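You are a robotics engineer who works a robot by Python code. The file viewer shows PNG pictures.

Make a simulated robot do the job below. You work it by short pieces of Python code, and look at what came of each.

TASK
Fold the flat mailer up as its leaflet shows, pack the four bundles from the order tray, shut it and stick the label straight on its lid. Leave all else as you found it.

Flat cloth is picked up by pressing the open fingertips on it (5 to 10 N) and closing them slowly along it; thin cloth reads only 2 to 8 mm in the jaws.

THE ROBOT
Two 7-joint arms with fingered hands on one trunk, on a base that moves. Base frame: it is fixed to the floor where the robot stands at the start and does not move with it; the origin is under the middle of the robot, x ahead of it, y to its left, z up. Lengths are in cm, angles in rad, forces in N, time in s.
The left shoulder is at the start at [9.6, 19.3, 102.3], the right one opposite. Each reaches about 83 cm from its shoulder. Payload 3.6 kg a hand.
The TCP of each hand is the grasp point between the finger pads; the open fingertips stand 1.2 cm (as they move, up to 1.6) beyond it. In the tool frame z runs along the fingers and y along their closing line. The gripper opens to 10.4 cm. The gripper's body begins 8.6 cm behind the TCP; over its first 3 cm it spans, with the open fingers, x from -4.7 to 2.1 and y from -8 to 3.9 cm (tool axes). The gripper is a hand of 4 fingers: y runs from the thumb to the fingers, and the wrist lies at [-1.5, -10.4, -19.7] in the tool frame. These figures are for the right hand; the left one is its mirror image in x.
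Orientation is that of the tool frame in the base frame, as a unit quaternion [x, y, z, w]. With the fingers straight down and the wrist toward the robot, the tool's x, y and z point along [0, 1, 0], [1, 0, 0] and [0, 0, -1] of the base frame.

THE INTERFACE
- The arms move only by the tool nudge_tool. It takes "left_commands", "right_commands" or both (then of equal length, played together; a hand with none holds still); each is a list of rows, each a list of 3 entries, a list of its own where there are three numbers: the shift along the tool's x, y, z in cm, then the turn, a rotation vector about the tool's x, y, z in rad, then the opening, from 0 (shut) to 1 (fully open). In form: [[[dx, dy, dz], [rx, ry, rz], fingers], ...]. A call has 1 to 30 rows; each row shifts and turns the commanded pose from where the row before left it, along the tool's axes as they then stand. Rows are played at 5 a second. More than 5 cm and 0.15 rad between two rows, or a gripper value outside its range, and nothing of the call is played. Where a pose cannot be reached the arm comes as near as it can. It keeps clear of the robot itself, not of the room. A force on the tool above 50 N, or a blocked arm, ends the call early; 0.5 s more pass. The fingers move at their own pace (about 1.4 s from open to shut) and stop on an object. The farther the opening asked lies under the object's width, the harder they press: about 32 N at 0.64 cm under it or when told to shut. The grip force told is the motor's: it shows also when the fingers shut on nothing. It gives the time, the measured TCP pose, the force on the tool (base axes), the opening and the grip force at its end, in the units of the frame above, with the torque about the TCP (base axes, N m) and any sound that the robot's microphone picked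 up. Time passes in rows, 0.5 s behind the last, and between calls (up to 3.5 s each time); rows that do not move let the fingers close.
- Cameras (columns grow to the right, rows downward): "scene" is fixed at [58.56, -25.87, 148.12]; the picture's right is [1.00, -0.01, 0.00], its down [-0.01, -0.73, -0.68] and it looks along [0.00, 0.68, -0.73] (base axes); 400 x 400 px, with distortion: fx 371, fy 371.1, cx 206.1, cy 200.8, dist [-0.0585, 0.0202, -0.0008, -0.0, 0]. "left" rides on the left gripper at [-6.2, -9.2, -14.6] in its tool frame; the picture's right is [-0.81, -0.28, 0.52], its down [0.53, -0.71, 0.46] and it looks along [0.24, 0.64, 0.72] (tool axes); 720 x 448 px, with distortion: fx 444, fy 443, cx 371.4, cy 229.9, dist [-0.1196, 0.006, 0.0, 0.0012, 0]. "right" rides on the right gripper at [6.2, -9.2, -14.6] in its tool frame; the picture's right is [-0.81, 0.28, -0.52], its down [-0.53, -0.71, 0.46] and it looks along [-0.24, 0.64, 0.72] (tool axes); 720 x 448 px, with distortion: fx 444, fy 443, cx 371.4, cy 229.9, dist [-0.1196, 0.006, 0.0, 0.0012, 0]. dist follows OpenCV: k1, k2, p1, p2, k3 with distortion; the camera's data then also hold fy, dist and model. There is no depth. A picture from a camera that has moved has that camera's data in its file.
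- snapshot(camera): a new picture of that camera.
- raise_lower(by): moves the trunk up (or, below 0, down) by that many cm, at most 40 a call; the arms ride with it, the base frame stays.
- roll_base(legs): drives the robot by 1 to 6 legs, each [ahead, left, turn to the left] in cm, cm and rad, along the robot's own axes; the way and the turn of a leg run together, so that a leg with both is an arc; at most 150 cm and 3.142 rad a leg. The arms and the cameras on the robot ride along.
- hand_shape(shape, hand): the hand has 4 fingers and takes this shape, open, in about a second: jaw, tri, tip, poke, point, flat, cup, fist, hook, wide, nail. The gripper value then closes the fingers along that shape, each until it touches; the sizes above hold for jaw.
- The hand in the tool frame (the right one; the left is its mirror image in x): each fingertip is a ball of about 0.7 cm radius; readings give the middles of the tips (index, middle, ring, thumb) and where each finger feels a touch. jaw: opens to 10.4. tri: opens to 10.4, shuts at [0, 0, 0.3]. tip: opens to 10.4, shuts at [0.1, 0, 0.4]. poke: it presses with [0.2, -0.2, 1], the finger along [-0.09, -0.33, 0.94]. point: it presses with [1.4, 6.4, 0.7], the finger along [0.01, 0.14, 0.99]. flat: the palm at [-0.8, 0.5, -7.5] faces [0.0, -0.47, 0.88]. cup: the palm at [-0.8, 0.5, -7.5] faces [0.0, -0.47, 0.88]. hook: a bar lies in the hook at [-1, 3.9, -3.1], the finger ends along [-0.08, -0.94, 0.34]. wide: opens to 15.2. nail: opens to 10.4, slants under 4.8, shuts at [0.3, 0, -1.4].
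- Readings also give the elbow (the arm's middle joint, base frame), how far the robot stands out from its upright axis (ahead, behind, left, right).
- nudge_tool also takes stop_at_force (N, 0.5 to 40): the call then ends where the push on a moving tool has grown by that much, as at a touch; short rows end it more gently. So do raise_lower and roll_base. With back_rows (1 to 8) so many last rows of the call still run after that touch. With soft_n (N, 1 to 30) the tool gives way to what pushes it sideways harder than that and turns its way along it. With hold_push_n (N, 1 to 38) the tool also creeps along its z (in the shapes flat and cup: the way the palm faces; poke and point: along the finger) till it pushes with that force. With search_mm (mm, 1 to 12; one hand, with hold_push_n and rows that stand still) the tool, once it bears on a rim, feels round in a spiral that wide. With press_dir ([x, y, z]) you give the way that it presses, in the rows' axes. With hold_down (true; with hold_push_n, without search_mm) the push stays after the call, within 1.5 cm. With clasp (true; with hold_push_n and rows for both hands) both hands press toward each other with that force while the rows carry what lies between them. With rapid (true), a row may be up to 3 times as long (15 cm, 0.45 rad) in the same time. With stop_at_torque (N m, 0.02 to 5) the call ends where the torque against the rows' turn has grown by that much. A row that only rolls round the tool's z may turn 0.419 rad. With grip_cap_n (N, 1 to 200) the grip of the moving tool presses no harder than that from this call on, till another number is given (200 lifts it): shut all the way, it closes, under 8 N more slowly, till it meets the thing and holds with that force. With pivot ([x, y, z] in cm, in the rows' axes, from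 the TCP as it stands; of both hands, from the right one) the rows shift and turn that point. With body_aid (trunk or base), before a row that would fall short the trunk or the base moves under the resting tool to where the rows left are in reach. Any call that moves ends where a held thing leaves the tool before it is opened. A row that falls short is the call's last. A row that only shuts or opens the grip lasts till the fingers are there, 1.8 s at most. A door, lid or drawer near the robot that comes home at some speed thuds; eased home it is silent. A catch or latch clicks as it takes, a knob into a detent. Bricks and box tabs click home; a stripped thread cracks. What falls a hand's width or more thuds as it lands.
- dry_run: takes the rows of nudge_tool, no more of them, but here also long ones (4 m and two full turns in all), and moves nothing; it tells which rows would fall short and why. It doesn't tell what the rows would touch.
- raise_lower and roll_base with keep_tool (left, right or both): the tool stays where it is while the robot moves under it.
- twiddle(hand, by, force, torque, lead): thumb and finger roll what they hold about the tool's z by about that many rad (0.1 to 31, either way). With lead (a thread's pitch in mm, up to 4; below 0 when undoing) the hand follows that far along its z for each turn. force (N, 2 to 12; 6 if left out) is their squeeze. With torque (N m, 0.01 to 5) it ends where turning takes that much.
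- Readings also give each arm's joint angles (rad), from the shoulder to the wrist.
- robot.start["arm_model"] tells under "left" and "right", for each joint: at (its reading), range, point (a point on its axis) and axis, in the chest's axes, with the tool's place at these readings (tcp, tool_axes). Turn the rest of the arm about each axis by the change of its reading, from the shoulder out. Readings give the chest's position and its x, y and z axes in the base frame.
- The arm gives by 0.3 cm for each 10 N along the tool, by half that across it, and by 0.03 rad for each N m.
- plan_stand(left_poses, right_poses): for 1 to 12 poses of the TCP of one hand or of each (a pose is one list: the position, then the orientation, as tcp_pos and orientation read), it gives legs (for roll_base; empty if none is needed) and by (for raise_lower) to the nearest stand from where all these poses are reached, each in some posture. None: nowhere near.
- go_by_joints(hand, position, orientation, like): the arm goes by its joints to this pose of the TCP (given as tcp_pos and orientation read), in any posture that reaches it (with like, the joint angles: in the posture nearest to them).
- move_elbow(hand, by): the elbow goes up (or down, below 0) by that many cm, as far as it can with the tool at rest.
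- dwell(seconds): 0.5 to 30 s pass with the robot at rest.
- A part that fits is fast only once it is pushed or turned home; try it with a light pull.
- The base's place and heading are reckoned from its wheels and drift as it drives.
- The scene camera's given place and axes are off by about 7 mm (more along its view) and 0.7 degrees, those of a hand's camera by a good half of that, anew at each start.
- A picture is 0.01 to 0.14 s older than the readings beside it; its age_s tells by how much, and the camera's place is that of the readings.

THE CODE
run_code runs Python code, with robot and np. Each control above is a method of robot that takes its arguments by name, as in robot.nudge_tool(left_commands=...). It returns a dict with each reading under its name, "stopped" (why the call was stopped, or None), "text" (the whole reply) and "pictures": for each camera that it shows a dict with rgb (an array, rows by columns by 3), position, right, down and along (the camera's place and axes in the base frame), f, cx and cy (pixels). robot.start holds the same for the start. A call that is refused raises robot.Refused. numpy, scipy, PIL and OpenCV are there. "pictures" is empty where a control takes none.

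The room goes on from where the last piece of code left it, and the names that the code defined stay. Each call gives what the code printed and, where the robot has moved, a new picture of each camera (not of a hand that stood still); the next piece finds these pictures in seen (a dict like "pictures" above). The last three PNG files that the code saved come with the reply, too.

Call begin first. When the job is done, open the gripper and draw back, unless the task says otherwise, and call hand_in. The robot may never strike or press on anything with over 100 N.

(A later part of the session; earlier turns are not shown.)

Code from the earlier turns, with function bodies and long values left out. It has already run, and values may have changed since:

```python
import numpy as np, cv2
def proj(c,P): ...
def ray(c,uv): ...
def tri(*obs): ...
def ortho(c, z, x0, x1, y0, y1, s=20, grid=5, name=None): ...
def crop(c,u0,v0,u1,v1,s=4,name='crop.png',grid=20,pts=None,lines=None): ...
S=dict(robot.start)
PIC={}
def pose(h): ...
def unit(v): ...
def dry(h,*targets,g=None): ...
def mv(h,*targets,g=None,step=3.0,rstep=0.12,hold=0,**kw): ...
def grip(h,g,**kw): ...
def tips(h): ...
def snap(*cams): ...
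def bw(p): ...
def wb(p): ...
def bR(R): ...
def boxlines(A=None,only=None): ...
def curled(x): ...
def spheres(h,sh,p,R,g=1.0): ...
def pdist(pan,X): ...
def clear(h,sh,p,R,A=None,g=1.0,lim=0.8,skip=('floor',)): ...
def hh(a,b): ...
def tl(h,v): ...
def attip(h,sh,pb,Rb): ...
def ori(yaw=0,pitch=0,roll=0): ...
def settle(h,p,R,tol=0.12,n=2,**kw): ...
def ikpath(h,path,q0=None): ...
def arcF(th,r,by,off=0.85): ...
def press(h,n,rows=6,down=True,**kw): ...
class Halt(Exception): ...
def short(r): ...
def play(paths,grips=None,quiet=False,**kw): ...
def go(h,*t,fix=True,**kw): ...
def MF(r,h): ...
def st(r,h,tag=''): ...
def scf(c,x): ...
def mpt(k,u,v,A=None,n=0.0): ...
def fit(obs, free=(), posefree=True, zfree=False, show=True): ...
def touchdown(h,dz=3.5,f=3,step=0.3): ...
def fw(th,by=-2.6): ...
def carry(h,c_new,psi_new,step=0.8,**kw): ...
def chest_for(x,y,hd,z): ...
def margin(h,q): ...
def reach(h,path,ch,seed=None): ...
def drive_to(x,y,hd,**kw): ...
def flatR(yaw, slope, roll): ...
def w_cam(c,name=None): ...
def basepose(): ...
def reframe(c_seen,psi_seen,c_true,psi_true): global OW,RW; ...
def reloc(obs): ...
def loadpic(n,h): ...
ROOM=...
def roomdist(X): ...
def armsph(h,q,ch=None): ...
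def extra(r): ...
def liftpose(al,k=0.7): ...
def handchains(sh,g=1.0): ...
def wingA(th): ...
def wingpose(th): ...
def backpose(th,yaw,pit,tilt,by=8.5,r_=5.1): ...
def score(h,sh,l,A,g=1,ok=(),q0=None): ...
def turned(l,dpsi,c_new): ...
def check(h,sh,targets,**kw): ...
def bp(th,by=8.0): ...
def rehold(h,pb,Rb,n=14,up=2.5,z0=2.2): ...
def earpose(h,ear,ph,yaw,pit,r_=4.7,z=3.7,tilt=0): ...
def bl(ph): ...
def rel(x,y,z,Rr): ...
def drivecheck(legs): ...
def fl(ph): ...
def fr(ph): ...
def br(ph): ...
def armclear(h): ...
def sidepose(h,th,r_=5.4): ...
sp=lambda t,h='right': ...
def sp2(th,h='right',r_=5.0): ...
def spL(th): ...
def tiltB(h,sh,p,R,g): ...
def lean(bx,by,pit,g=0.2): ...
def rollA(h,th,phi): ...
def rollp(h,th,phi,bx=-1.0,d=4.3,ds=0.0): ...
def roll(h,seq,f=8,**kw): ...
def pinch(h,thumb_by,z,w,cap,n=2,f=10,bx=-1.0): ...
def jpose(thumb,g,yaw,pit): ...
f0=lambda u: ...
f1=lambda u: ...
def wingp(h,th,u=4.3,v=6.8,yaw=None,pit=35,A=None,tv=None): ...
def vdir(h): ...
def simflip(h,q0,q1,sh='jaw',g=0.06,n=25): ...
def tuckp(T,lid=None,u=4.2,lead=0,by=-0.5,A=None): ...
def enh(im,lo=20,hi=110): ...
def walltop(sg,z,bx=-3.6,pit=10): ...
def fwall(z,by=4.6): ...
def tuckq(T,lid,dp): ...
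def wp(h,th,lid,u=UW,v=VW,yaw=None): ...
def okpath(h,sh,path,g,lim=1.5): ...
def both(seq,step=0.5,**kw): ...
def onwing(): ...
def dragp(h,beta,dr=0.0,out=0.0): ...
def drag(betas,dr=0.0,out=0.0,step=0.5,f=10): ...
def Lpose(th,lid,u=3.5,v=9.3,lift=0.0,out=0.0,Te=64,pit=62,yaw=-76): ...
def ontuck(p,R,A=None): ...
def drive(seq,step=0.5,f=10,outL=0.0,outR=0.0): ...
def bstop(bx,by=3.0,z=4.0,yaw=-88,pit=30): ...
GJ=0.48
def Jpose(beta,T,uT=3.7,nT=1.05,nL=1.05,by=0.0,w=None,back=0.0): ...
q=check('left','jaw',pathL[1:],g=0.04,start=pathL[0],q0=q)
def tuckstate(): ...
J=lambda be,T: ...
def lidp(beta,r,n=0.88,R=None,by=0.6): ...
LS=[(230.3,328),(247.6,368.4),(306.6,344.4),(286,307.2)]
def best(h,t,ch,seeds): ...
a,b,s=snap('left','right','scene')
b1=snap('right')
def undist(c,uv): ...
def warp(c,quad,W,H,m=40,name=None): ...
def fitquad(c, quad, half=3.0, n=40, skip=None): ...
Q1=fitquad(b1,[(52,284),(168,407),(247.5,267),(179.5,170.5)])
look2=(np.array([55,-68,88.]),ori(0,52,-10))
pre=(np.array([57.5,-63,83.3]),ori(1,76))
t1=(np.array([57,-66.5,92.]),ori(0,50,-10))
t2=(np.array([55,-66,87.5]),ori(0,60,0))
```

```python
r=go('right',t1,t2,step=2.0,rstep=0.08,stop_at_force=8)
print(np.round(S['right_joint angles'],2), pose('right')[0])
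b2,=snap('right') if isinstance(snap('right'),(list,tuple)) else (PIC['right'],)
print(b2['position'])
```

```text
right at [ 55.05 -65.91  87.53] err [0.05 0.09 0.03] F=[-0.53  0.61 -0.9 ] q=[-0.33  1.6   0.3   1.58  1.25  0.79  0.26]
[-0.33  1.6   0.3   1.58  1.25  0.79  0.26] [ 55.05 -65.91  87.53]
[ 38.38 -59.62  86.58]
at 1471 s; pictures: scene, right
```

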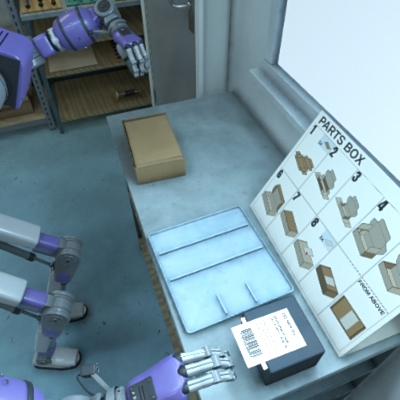

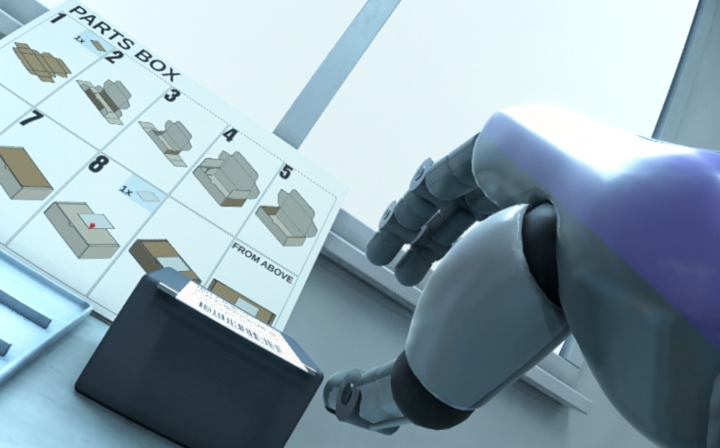

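```python
LC=np.array([(61.64,-59.0,82.5),(61.65,-66.9,82.6),(73.28,-66.68,82.85),(73.19,-58.85,82.85)])
print(proj(b2,LC))
crop(b2,140,255,340,395,s=6,name='c1.png',grid=10,pts=proj(b2,LC))
```

```text
[[165.64 314.43]
 [302.06 387.41]
 [275.15 339.48]
 [185.31 287.81]]
Traceback (most recent call last):
  File "code267", line 3, in <module>
    crop(b2,140,255,340,395,s=6,name='c1.png',grid=10,pts=proj(b2,LC))
    ~~~~^^^^^^^^^^^^^^^^^^^^^^^^^^^^^^^^^^^^^^^^^^^^^^^^^^^^^^^^^^^^^^
ValueError: operands could not be broadcast together with shapes (4,2) (3,)
at 1471 s; pictures: none, as the robot has not moved
```

```python
crop(b2,140,255,340,405,s=6,name='c1.png',grid=10,pts=LC)
crop(b2,140,255,340,405,s=6,name='c2.png',grid=0)
```

```text
at 1471 s; pictures: c1.png, c2.png
```

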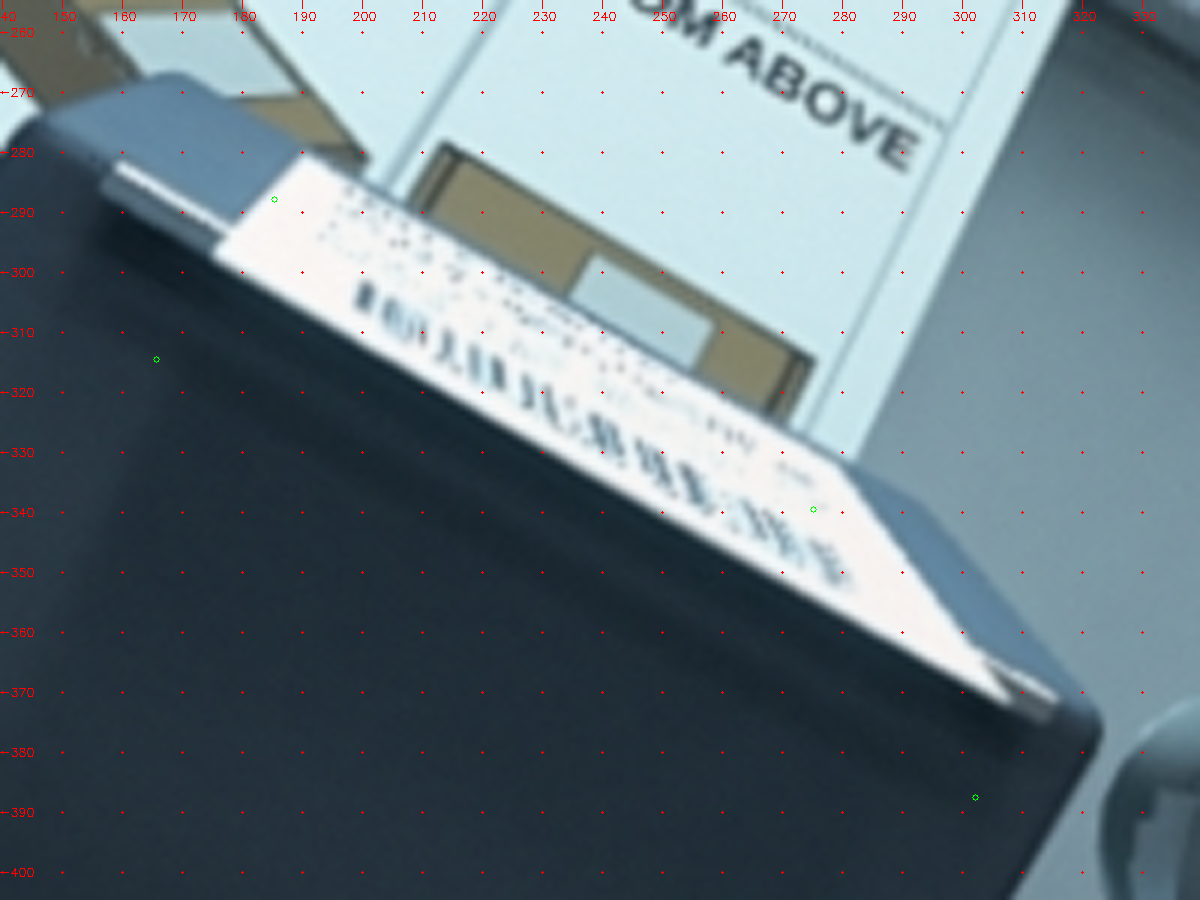

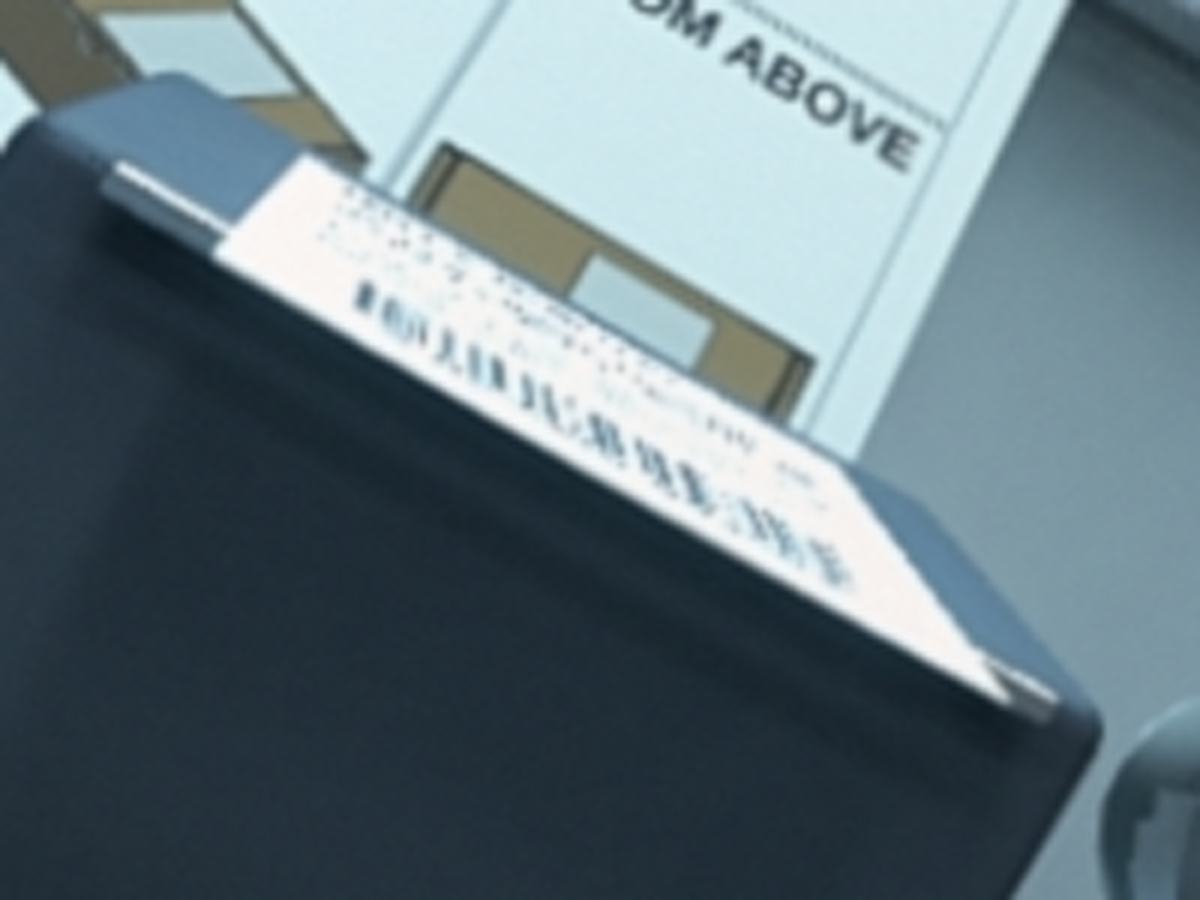

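```python
Q2=np.array([(175.0,297.2),(308.3,372.3),(280.3,331.5),(190.3,280.0)])
s=snap('scene'); s=s[0] if isinstance(s,(list,tuple)) else s
print('b1 pos',b1['position'],'Q1',np.round(Q1,1)); print('LS',np.round(LS,1))
for i in range(4):
    print(i, tri((b1,Q1[i]),(b2,Q2[i])), '|', tri((s,LS[i]),(b2,Q2[i])), '|', tri((s,LS[i]),(b1,Q1[i]),(b2,Q2[i])))
Qs=fitquad(s,LS,half=2.0); print(np.round(Qs,1))
crop(s,220,290,340,400,s=8,name='c1.png',grid=0)
```

```text
b1 pos [ 49.29 -56.02 100.32] Q1 [[ 50.7 283.5]
 [168.  407.3]
 [247.2 266.5]
 [179.4 170. ]]
LS [[230.3 328. ]
 [247.6 368.4]
 [306.6 344.4]
 [286.  307.2]]
0 (array([ 60.91, -58.89,  83.53]), array([0.07, 0.07])) | (array([ 61.47, -59.13,  83.39]), array([0.21, 0.21])) | (array([ 61.34, -59.04,  83.27]), array([0.3 , 0.27, 0.23]))
1 (array([ 60.96, -66.48,  83.51]), array([0.08, 0.08])) | (array([ 61.62, -66.92,  83.39]), array([0.15, 0.15])) | (array([ 61.48, -66.81,  83.23]), array([0.24, 0.3 , 0.25]))
2 (array([ 72.16, -66.36,  83.63]), array([0.12, 0.12])) | (array([ 73.09, -66.74,  83.56]), array([0.08, 0.08])) | (array([ 73.01, -66.66,  83.35]), array([0.17, 0.32, 0.25]))
3 (array([ 72.18, -58.8 ,  83.6 ]), array([0.07, 0.07])) | (array([ 72.97, -58.97,  83.5 ]), array([0.12, 0.12])) | (array([ 72.9 , -58.9 ,  83.34]), array([0.18, 0.25, 0.21]))
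[[230.1 327.5]
 [247.5 368.1]
 [306.7 344.8]
 [286.2 307.2]]
at 1471 s; pictures: c1.png
```

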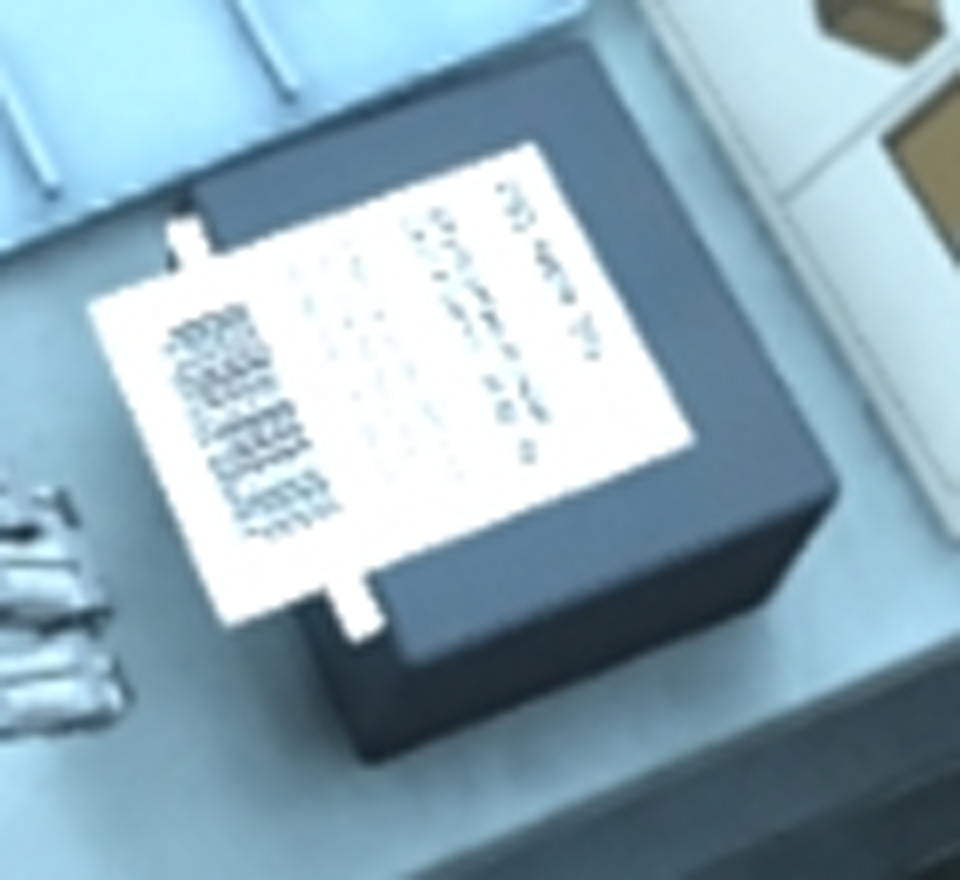

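```python
LC=np.array([tri((b1,Q1[i]),(b2,Q2[i]))[0] for i in range(4)])
ortho(b1,83.55,58,76,-71,-54,40,1,'c1.png')
for pit in (77,80,83,86,90):
    R=ori(0.5,pit,0)
    print(pit, clear('right','jaw',np.array([61.6,-62.65,83.85]),R,None,0.3,3.5), dry('right',(np.array([55,-62.65,85.5]),ori(0.5,75,0)),(np.array([57.5,-62.65,83.85]),R),(np.array([61.6,-62.65,83.85]),R))[:100].replace('\n',' '))
print(ROOM)
```

```text
77 {} every row is in reach right fingertips at the last pose, as now bent (base frame): [[66.1, 1.6, 86.9
80 {} every row is in reach right fingertips at the last pose, as now bent (base frame): [[65.9, 1.6, 86.9
83 {'table:wrist': 3.2} every row is in reach right fingertips at the last pose, as now bent (base frame): [[65.8, 1.5, 87.0
86 {'table:wrist': 2.6} every row is in reach right fingertips at the last pose, as now bent (base frame): [[65.6, 1.4, 87.0
90 {'table:palm': 3.4, 'table:wrist': 1.8} right hand would fall short: row 3 (row 3: joint 1, 2, 6 at its end (1 is at the shoulder); short by
{'table': ([51.4, -80, 0], [99, 27.2, 76]), 'wall': ([97.5, -200, 0], [120, 200, 250]), 'sill': ([91.5, -200, 88], [99, 19, 97]), 'door': ([85.3, 31, 0], [120, 200, 250]), 'handle': ([80, 42.5, 97.5], [88, 58, 105.5]), 'tray': ([52.5, -54, 76], [78.5, -26, 77.5]), 'disp': ([64, -70.5, 76], [77, -55.5, 83])}
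at 1471 s; pictures: scene, c1.png
```

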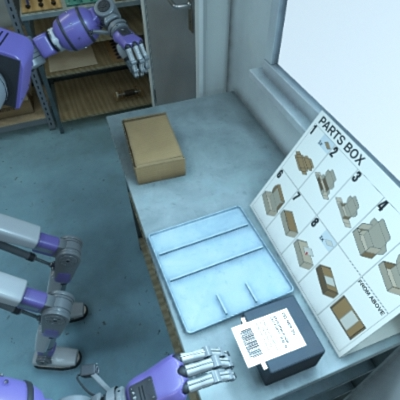

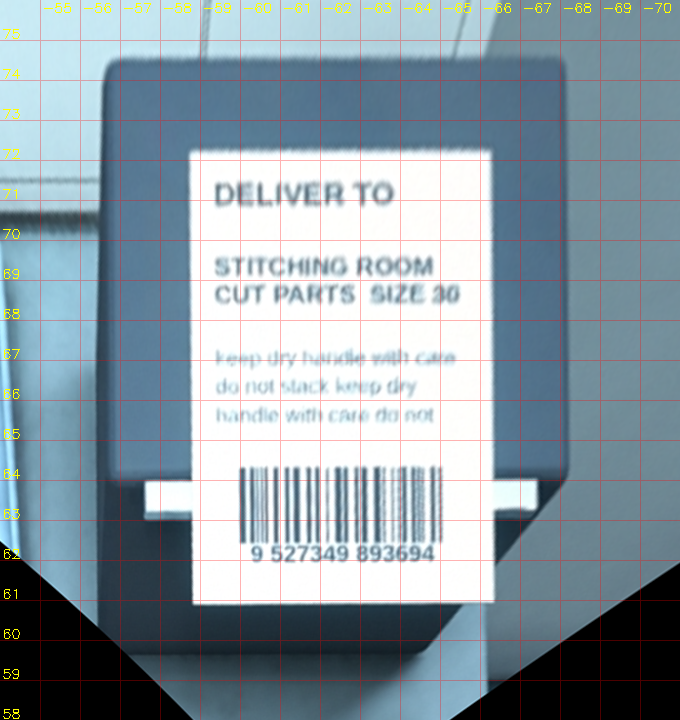

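```python
ROOM['disp']=([63.2,-68.3,76],[74.7,-56.5,83.5])
RP=ori(0.5,82,0)
r=go('right',(np.array([55,-62.65,85.5]),ori(0.5,75,0)),(np.array([58.5,-62.65,83.85]),RP),g=0.3,step=1.5,rstep=0.08,stop_at_force=5)
print(tips('right'))
b3=snap('right'); b3=b3[0] if isinstance(b3,(list,tuple)) else b3
print(b3['position'])
print(np.round(proj(b3,LC),1))
```

```text
right at [ 58.46 -62.71  83.98] err [-0.04 -0.06  0.13] F=[ 0.28 -0.1  -0.6 ] q=[-1.1   2.09  0.53  1.27  1.77  1.63  0.13]
[[ 59.14 -62.04  86.17]
 [ 59.16 -63.83  86.21]
 [ 58.77 -65.48  86.29]
 [ 58.45 -62.69  81.65]]
[ 43.2  -56.62  76.85]
[[273.1 288.1]
 [414.8 371.2]
 [322.4 384.2]
 [222.5 330.2]]
at 1476 s; pictures: scene, right
```

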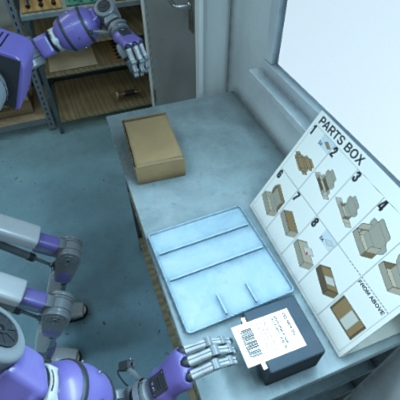

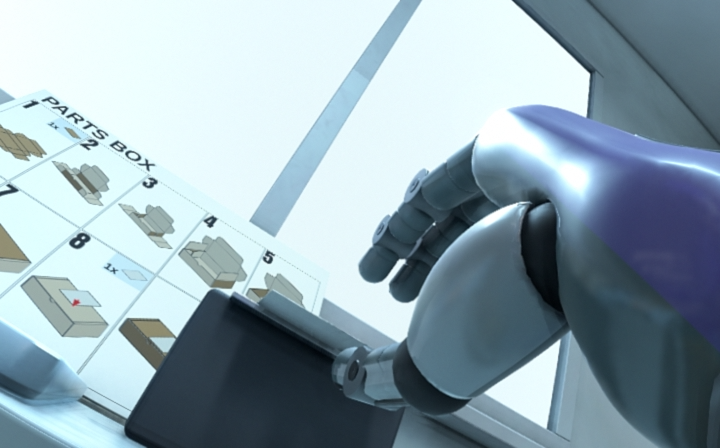

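```python
crop(b3,220,260,400,400,s=5,name='c1.png',grid=10,pts=LC)
r=go('right',(np.array([61.6,-62.6,83.75]),RP),step=0.6,stop_at_force=3)
print(tips('right'), S.get('right_touch'))
b4=snap('right'); b4=b4[0] if isinstance(b4,(list,tuple)) else b4
crop(b4,230,210,470,420,s=4,name='c2.png',grid=10,pts=np.vstack([LC,tips('right')]))
```

```text
right at [ 61.64 -62.61  83.67] err [ 0.04 -0.01 -0.08] F=[-0.1  -0.28 -0.1 ] q=[-1.1   2.19  0.49  1.2   1.88  1.62  0.16]
[[ 62.34 -61.95  85.86]
 [ 62.35 -63.74  85.89]
 [ 61.95 -65.39  85.98]
 [ 61.62 -62.59  81.34]] [None, [-0.91, 3.24, 1.29], None, None]
at 1479 s; pictures: scene, right, c1.png, c2.png
```

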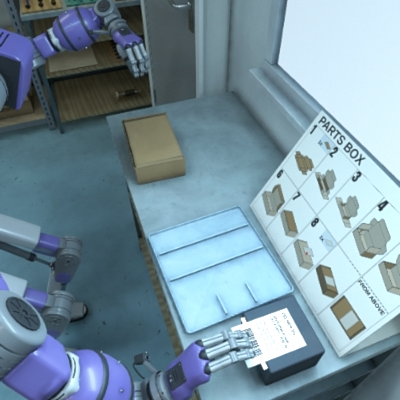

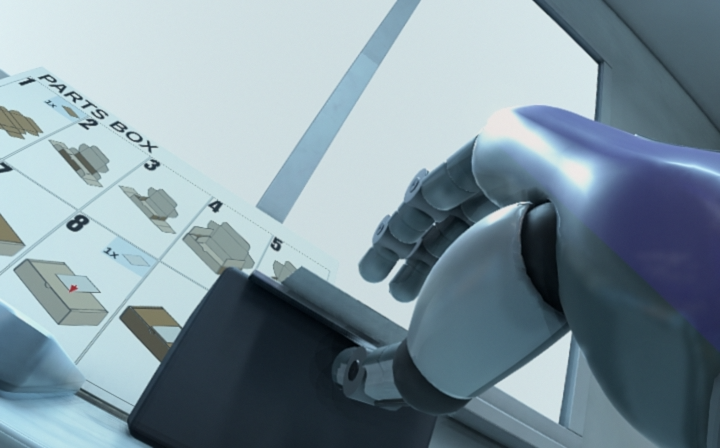

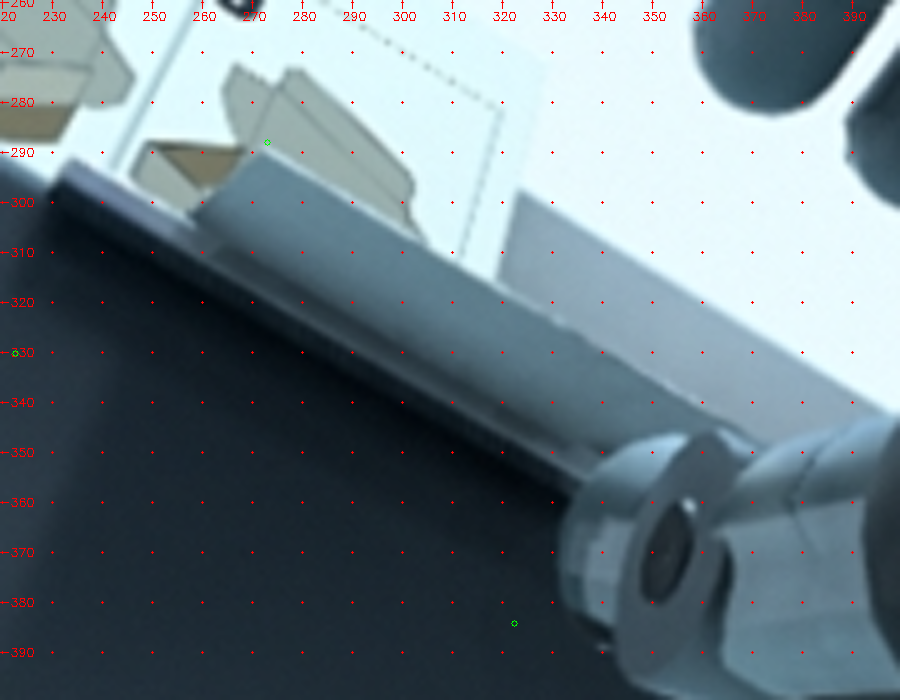

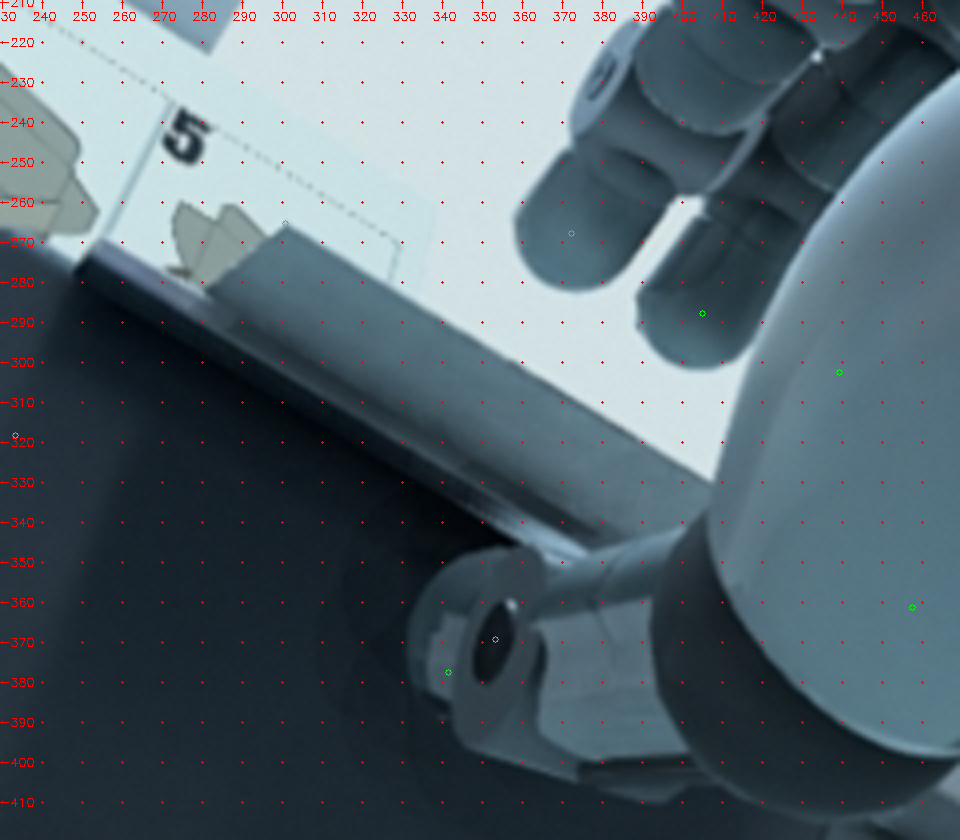

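```python
print([np.round(j['range'],2) for j in robot.start['arm_model']['right']['joints']] if 'joints' in robot.start['arm_model']['right'] else robot.start['arm_model']['right'].keys())
print(dry('right',(np.array([61.0,-62.6,86.75]),RP),(np.array([56,-62.6,90]),RP))[:100])
r=grip('right',0.1,grip_cap_n=15)
print(tips('right'))
r=grip('right',0.0,grip_cap_n=15)
print(r['text'])
print(tips('right'))
b5=snap('right'); b5=b5[0] if isinstance(b5,(list,tuple)) else b5
crop(b5,230,210,470,420,s=4,name='c2.png',grid=10,pts=np.vstack([LC,tips('right')]))
```

```text
dict_keys(['at', 'range', 'point', 'axis', 'slides', 'tcp', 'tool_axes'])
every row is in reach
right fingertips at the last pose, as now bent (base frame): [[60.2, -0.4, 92.
t=1479.9 stop=None
  right p=[ 61.64 -62.59  83.66] F=[-0.25  0.19 -1.  ] T=[-0.   -0.01  0.  ] w=0.91 gf=0.0
  ! left_mean force: [-0.26, 0.04, -0.1]
  ! right_mean force: [0.23, 0.08, -0.05]
  ! stops so far: 1
[[ 62.19 -61.91  84.76]
 [ 62.25 -63.61  84.78]
 [ 61.88 -65.39  84.96]
 [ 61.79 -62.52  82.35]]
t=1480.8 stop=None
  right p=[ 61.66 -62.58  83.69] F=[-0.28  0.42  0.6 ] T=[-0.11 -0.01 -0.01] w=0.00 gf=15.0
  ! left_mean force: [0.16, -0.07, 0.09]
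  ! right_mean force: [0.1, 0.12, 0.33]
  ! right_touch: [[0.57, -0.01, 0.52], [-1.22, 0.0, 0.48], [-2.81, -0.05, 0.19], [-0.02, -0.1, 0.15]]
  ! stops so far: 1
time_s: 1480.8
left_tcp_pos: [37.67, 80.27, 92.15]
left_orientation: [0.92, 0.296, 0.078, 0.244]
left_contact_force: [-0.1, -0.7, 0.1]
left_mean force: [0.16, -0.07, 0.09]
left_torque: [-0.02, -0.05, 0.0]
left_gripper_width: 0.43
left_grasp_force: 0.1
left_shape: jaw
left_fingertips: [[-0.64, 0.98, 0.47], [1.1, 0.93, 0.33], [2.69, 0.94, 0.14], [-0.01, -0.99, 0.3]]
left_joint angles: [0.185, 1.152, 0.789, 1.641, 2.276, -1.443, -1.14]
left_elbow: [2.69, 85.22, 95.53]
right_tcp_pos: [65.13, 0.69, 83.69]
right_orientation: [0.436, 0.619, 0.533, 0.377]
right_contact_force: [-0.4, 0.3, 0.6]
right_mean force: [0.1, 0.12, 0.33]
right_torque: [-0.1, -0.05, -0.01]
right_gripper_width: 0.0
right_grasp_force: 15.0
right_shape: jaw
right_fingertips: [[0.52, 0.45, 0.35], [-1.1, 0.48, 0.44], [-2.89, 0.4, 0.08], [0.0, -0.65, 0.36]]
right_touch: [[0.57, -0.01, 0.52], [-1.22, 0.0, 0.48], [-2.81, -0.05, 0.19], [-0.02, -0.1, 0.15]]
right_joint angles: [-1.096, 2.187, 0.487, 1.201, 1.878, 1.621, 0.159]
right_elbow: [31.11, -5.55, 101.33]
right joints allow a turn about the tool's z of: [1.745, -3.142]
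trunk travel left (down, up): [-29.2, 24.4]
robot x, y, heading: [0.15, 36.36, 0.082]
stands out: [63.6, 28.6, 64.9, 54.5]
chest position: [7.5, 36.96, 107.34]
chest axes: [[0.8194, 0.065, -0.5695], [-0.0791, 0.9969, -0.0001], [0.5677, 0.0451, 0.822]]
stops so far: 1
[[ 62.07 -62.06  84.08]
 [ 62.17 -63.68  84.1 ]
 [ 61.81 -65.47  84.08]
 [ 61.92 -62.58  82.99]]
at 1481 s; pictures: scene, right, c2.png
```

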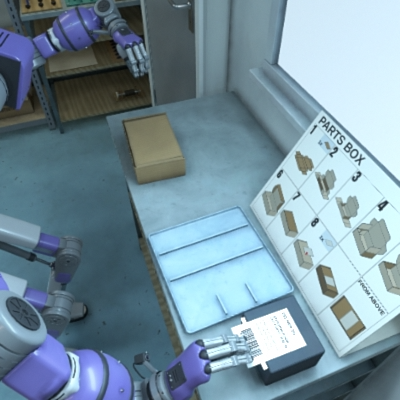

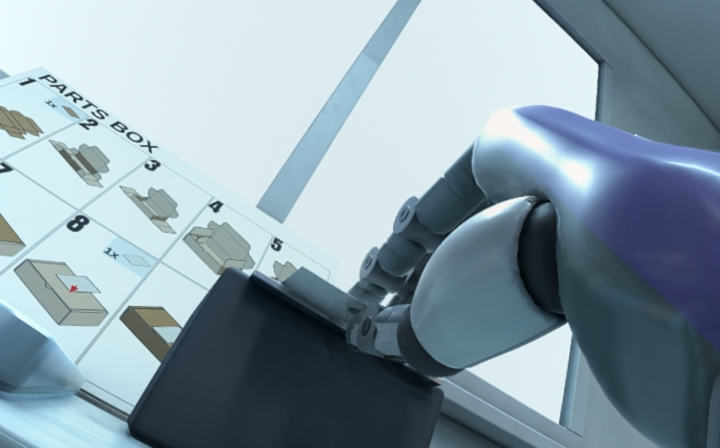

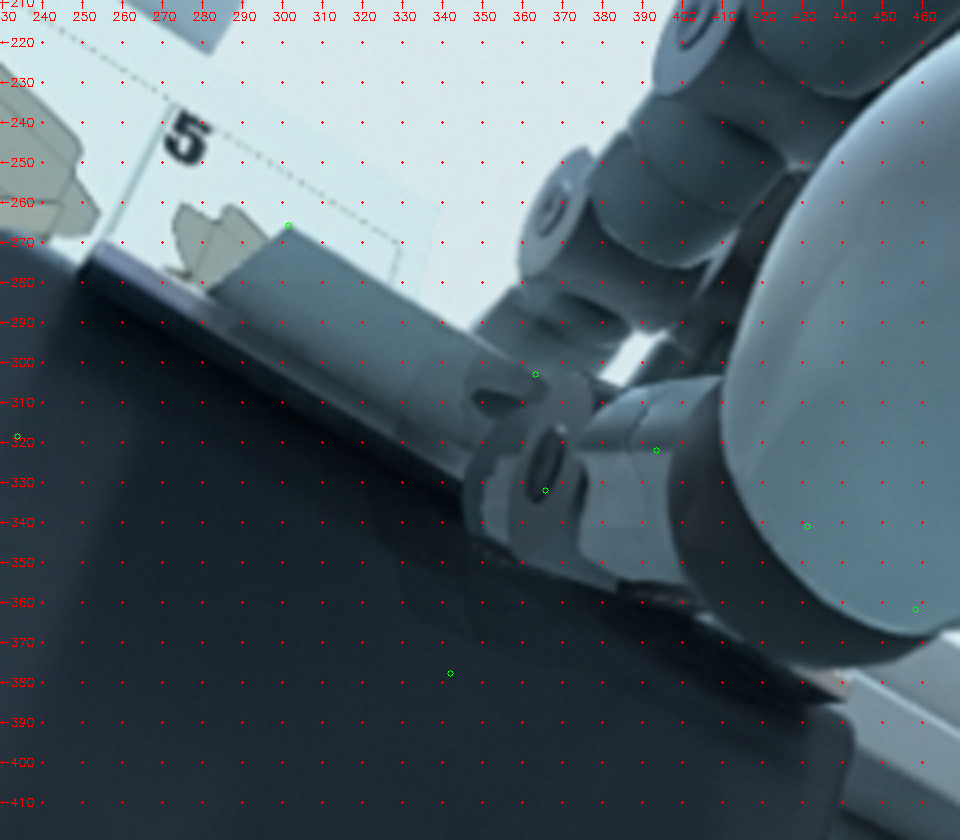

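```python
def sn(c):
    x=snap(c); return x[0] if isinstance(x,(list,tuple)) else x
p,R=pose('right')
r=mv('right',(p+[-0.15,0,1.0],R),step=0.2,stop_at_force=5)
print([l for l in r['text'].split('\n') if l.startswith(('right_touch','right_fing','right_torque','right_contact','heard','stop'))])
b6=sn('right'); s=sn('scene')
crop(b6,200,210,470,420,s=4,name='c2.png',grid=10,pts=np.vstack([LC,tips('right')]))
crop(s,200,280,340,400,s=6,name='c1.png',grid=0)
```

```text
t=1482.3 stop=None
  right p=[ 61.42 -62.49  84.57] F=[-0.47  0.48  0.1 ] T=[0.02 0.02 0.03] w=0.00 gf=15.6
  ! right_touch: [[0.72, 0.1, 0.4], [-1.06, -0.12, 0.3], [-2.72, -0.3, -0.06], [0.0, -0.09, 0.14]]
  ! stops so far: 1
  right err p=[-0.09  0.1  -0.12] r=[0. 0. 0.] q=[-1.05  2.16  0.48  1.24  1.86  1.61  0.14]
['right_contact_force: [-0.6, 0.3, 0.1]', 'right_torque: [0.01, 0.03, 0.03]', 'right_fingertips: [[0.52, 0.45, 0.35], [-1.04, 0.39, 0.35], [-2.68, 0.19, 0.01], [0.09, -0.59, 0.33]]', 'right_touch: [[0.72, 0.1, 0.4], [-1.06, -0.12, 0.3], [-2.72, -0.3, -0.06], [0.0, -0.09, 0.14]]', 'stops so far: 1']
at 1482 s; pictures: scene, right, c2.png, c1.png
```

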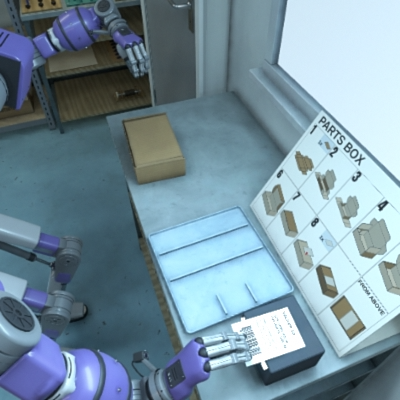

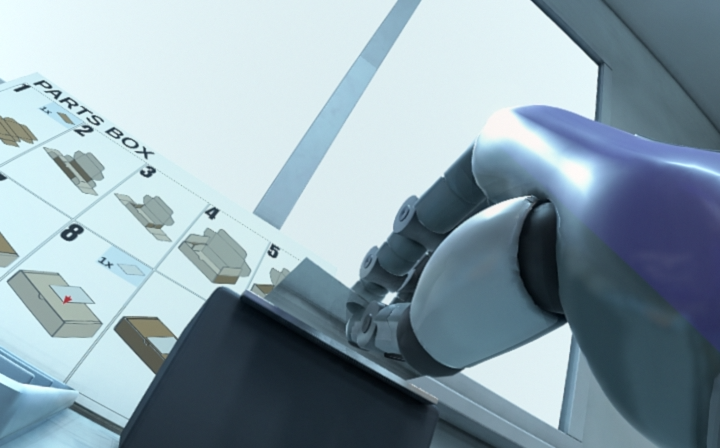

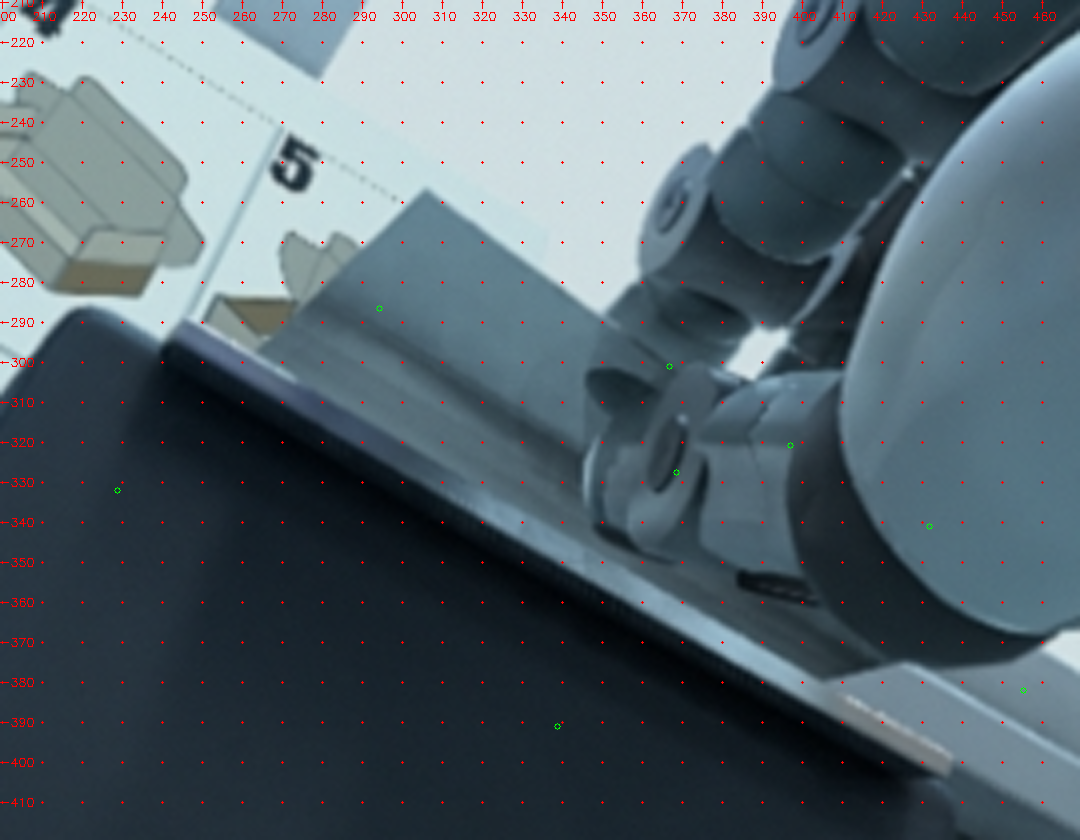

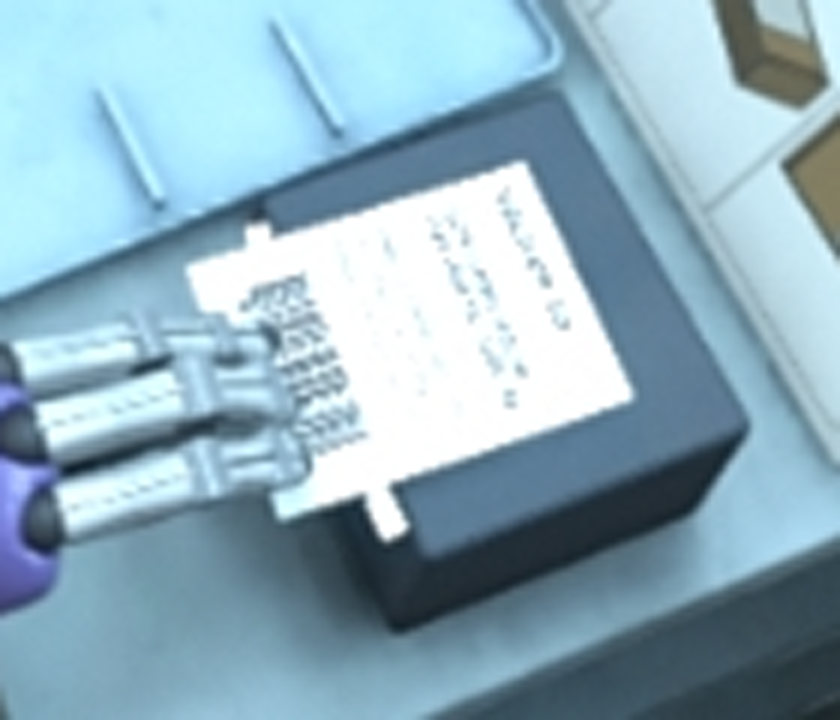

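```python
def tl(r,keys=('right_touch','right_fing','right_torque','right_contact','right_grasp','heard','stopped')):
    print([l for l in r['text'].split('\n') if l.startswith(keys)])
p,R=pose('right')
r=mv('right',(p+[-0.5,0,4.0],R),step=0.4,stop_at_force=5)
tl(r)
b7=sn('right'); s7=sn('scene')
crop(b7,160,210,470,447,s=4,name='c2.png',grid=10)
crop(s7,200,280,340,400,s=6,name='c1.png',grid=10)
```

```text
t=1485.0 stop=None
  right p=[ 60.84 -62.38  88.56] F=[-1.01 -0.17 -0.2 ] T=[-0.02  0.02  0.01] w=0.00 gf=14.9
  ! right_touch: [[0.83, 0.14, 0.42], [-0.96, -0.06, 0.29], [-2.72, -0.33, 0.03], [0.11, -0.14, 0.25]]
  ! stops so far: 1
  right err p=[-0.08  0.11 -0.01] r=[-0. -0. -0.] q=[-0.87  2.06  0.43  1.4   1.79  1.52  0.1 ]
['right_contact_force: [-0.9, -0.5, -0.2]', 'right_torque: [-0.02, 0.01, 0.01]', 'right_grasp_force: 14.9', 'right_fingertips: [[0.78, 0.51, 0.4], [-1.04, 0.39, 0.35], [-2.84, 0.15, 0.02], [0.07, -0.55, 0.21]]', 'right_touch: [[0.83, 0.14, 0.42], [-0.96, -0.06, 0.29], [-2.72, -0.33, 0.03], [0.11, -0.14, 0.25]]']
at 1485 s; pictures: scene, right, c2.png, c1.png
```

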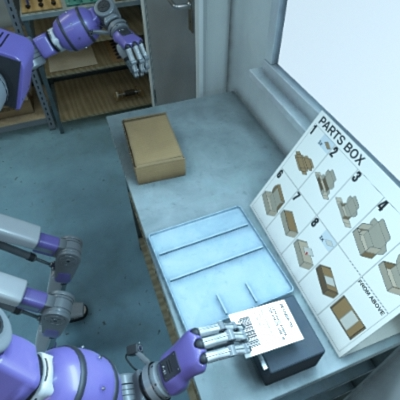

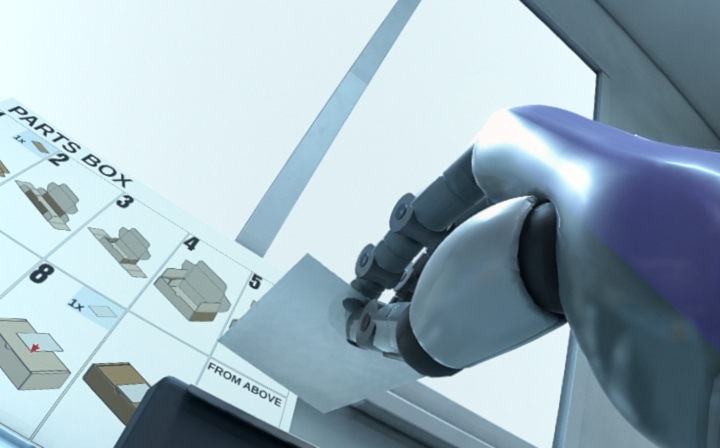

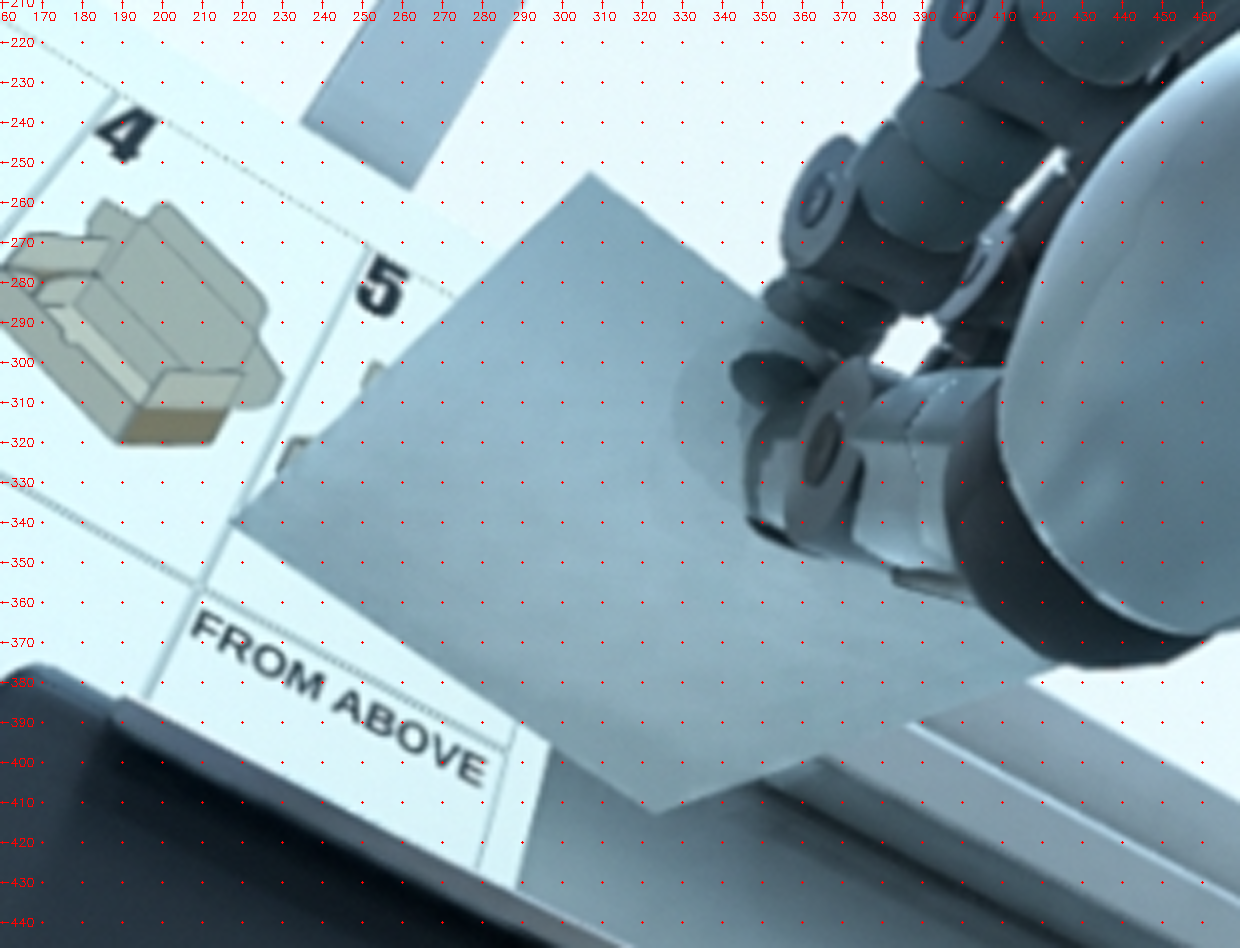

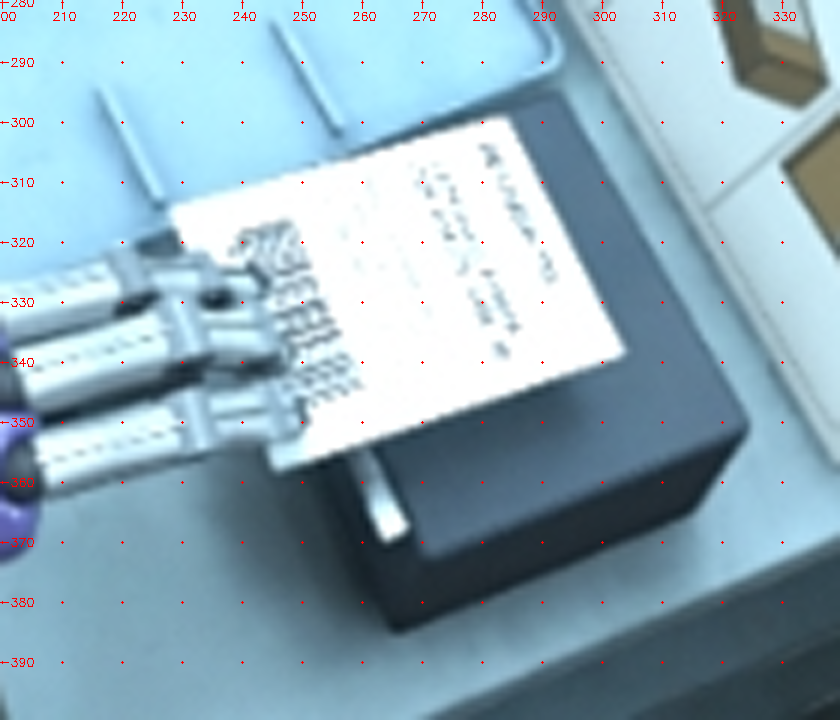

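```python
from scipy.optimize import least_squares
from scipy.spatial.transform import Rotation as Rot
LL,LW=11.25,7.58
LM=np.array([[-LL/2,LW/2,0],[-LL/2,-LW/2,0],[LL/2,-LW/2,0],[LL/2,LW/2,0]])  # near-left, near-right, far-right, far-left
def labpts(x): return x[:3]+LM@Rot.from_euler('ZYX',x[3:6],degrees=True).as_matrix().T
def labfit(corners,edges,x0,prior=None):
    def res(x):
        P=labpts(x); o=[]
        for c,i,uv,w in corners: o+=list(w*(proj(c,P[i])[0]-uv))
        for c,i,uv,w in edges:
            d=ray(c,uv); d=d[1] if isinstance(d,tuple) else d
            n=unit(np.cross(P[i]-c['position'],P[(i+1)%4]-c['position'])); o.append(w*c['f']*float(n@unit(np.ravel(d))))
        if prior: o+=list(prior(x))
        return np.array(o)
    f=least_squares(res,x0); return f.x,f.fun
print(ray(b7,(300,300)))
co=[(b7,0,(307,252.3),1),(b7,3,(216.5,340),1),(b7,2,(323.3,413),1)]
ed=[(b7,1,(423,376.5),1),(b7,0,(350,285.5),1)]
x,res=labfit(co,ed,np.r_[66,-62.5,88,0,5,5]); print(np.round(x,2),np.round(res,2))
def intool(x,h='right'):
    p,R=pose(h); RL=Rot.from_euler('ZYX',x[3:6],degrees=True).as_matrix(); return R.T@(x[:3]-p),R.T@RL
pL,RL=intool(x); print(np.round(pL,2),np.round(RL,3))
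print(np.round(pL+LM@RL.T,2))
print(np.round(proj(s7,labpts(x)),1))
```

```text
[[ 0.92 -0.19  0.35]]
[ 65.7  -62.33  87.67   1.59  11.05   6.1 ] [-0.04  0.04  0.02  0.   -0.03 -0.    0.02  0.07]
[ 0.04 -0.16  4.94] [[ 0.03  0.99 -0.1 ]
 [-0.04  0.1   0.99]
 [ 1.   -0.02  0.05]]
[[ 3.67  0.48 -0.76]
 [-3.87 -0.3  -0.6 ]
 [-3.58 -0.8  10.63]
 [ 3.96 -0.02 10.48]]
[[223.6 312.8]
 [240.5 355.9]
 [298.  337.3]
 [278.8 298. ]]
at 1485 s; pictures: none, as the robot has not moved
```

```python
LAB={'p':pL,'R':RL}
LIDSL=np.degrees(np.arctan2(0.3,13.5))
def labtarget(gap,tilt=13.0,dx=0.0,dy=0.0,dyaw=0.0):
    # hand pose (W) that puts the label's far edge 'gap' cm over its place on the lid
    Rb=Rot.from_euler('ZY',[dyaw,tilt],degrees=True).as_matrix()
    far=np.array([LL/2-0.1+dx,-1.86+dy,6.42+gap]); cb=far-Rb@[LL/2,0,0]
    Rw=bR(Rb)@LAB['R'].T; pw=bw(cb)-Rw@LAB['p']; return pw,Rw
tp=labtarget(0); print(np.round(tp[0],2),np.round(tp[1],3), wb(tp[0]))
p,R=pose('right')
tA=(np.array([55,-60,93.]),R); tB=(np.array([54,-35,93.]),tp[1]); tC=labtarget(7)
for nm,pth in [('A',[tA]),('AB',[tA,tB]),('ABC',[tA,tB,tC]),('ABCD',[tA,tB,tC,tp])]:
    print(nm,dry('right',*pth)[:400].replace('\n',' '))
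print(np.round(robot.start['arm_model']['right']['range'],2))
```

```text
[56.2   0.04 84.78] [[ 0.04  0.18  0.98]
 [ 0.99  0.1  -0.06]
 [-0.1   0.98 -0.18]] [-4.78 -1.78  8.73]
A every row is in reach right fingertips at the last pose, as now bent (base frame): [[58.3, 1.7, 93.5], [58.8, -0.1, 93.4], [59.1, -1.8, 93.2], [58.2, 0.9, 92.4]]
AB every row is in reach right fingertips at the last pose, as now bent (base frame): [[49.0, 24.9, 93.4], [49.4, 23.1, 93.5], [49.6, 21.4, 93.5], [48.9, 24.0, 92.4]]
ABC right hand would fall short: row 3 (row 3: joint 1, 2 at its end (1 is at the shoulder); short by 22.7 cm and 0.0 rad; another posture of the arm reaches the last pose; with body_aid the robot looks for a place from which the rows are in reach) right fingertips at the last pose, as now bent (base frame): [[39.3, 58.7, 92.1], [39.7, 56.8, 92.3], [39.9, 55.1, 92.3], [39.1, 57.8, 91.2]]
ABCD right hand would fall short: row 3, 4 (row 3: joint 1, 2 at its end (1 is at the shoulder); short by 22.7 cm and 0.0 rad; another posture of the arm reaches the last pose; with body_aid the robot looks for a place from which the rows are in reach) right fingertips at the last pose, as now bent (base frame): [[39.3, 58.7, 85.1], [39.7, 56.8, 85.3], [39.9, 55.1, 85.3], [39.2, 57.8, 84.2]]
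[[-1.15  2.97]
 [-0.4   2.57]
 [-2.57  2.57]
 [ 0.03  2.51]
 [-2.86  2.86]
 [-2.01  2.01]
 [-3.    3.  ]]
at 1485 s; pictures: scene
```

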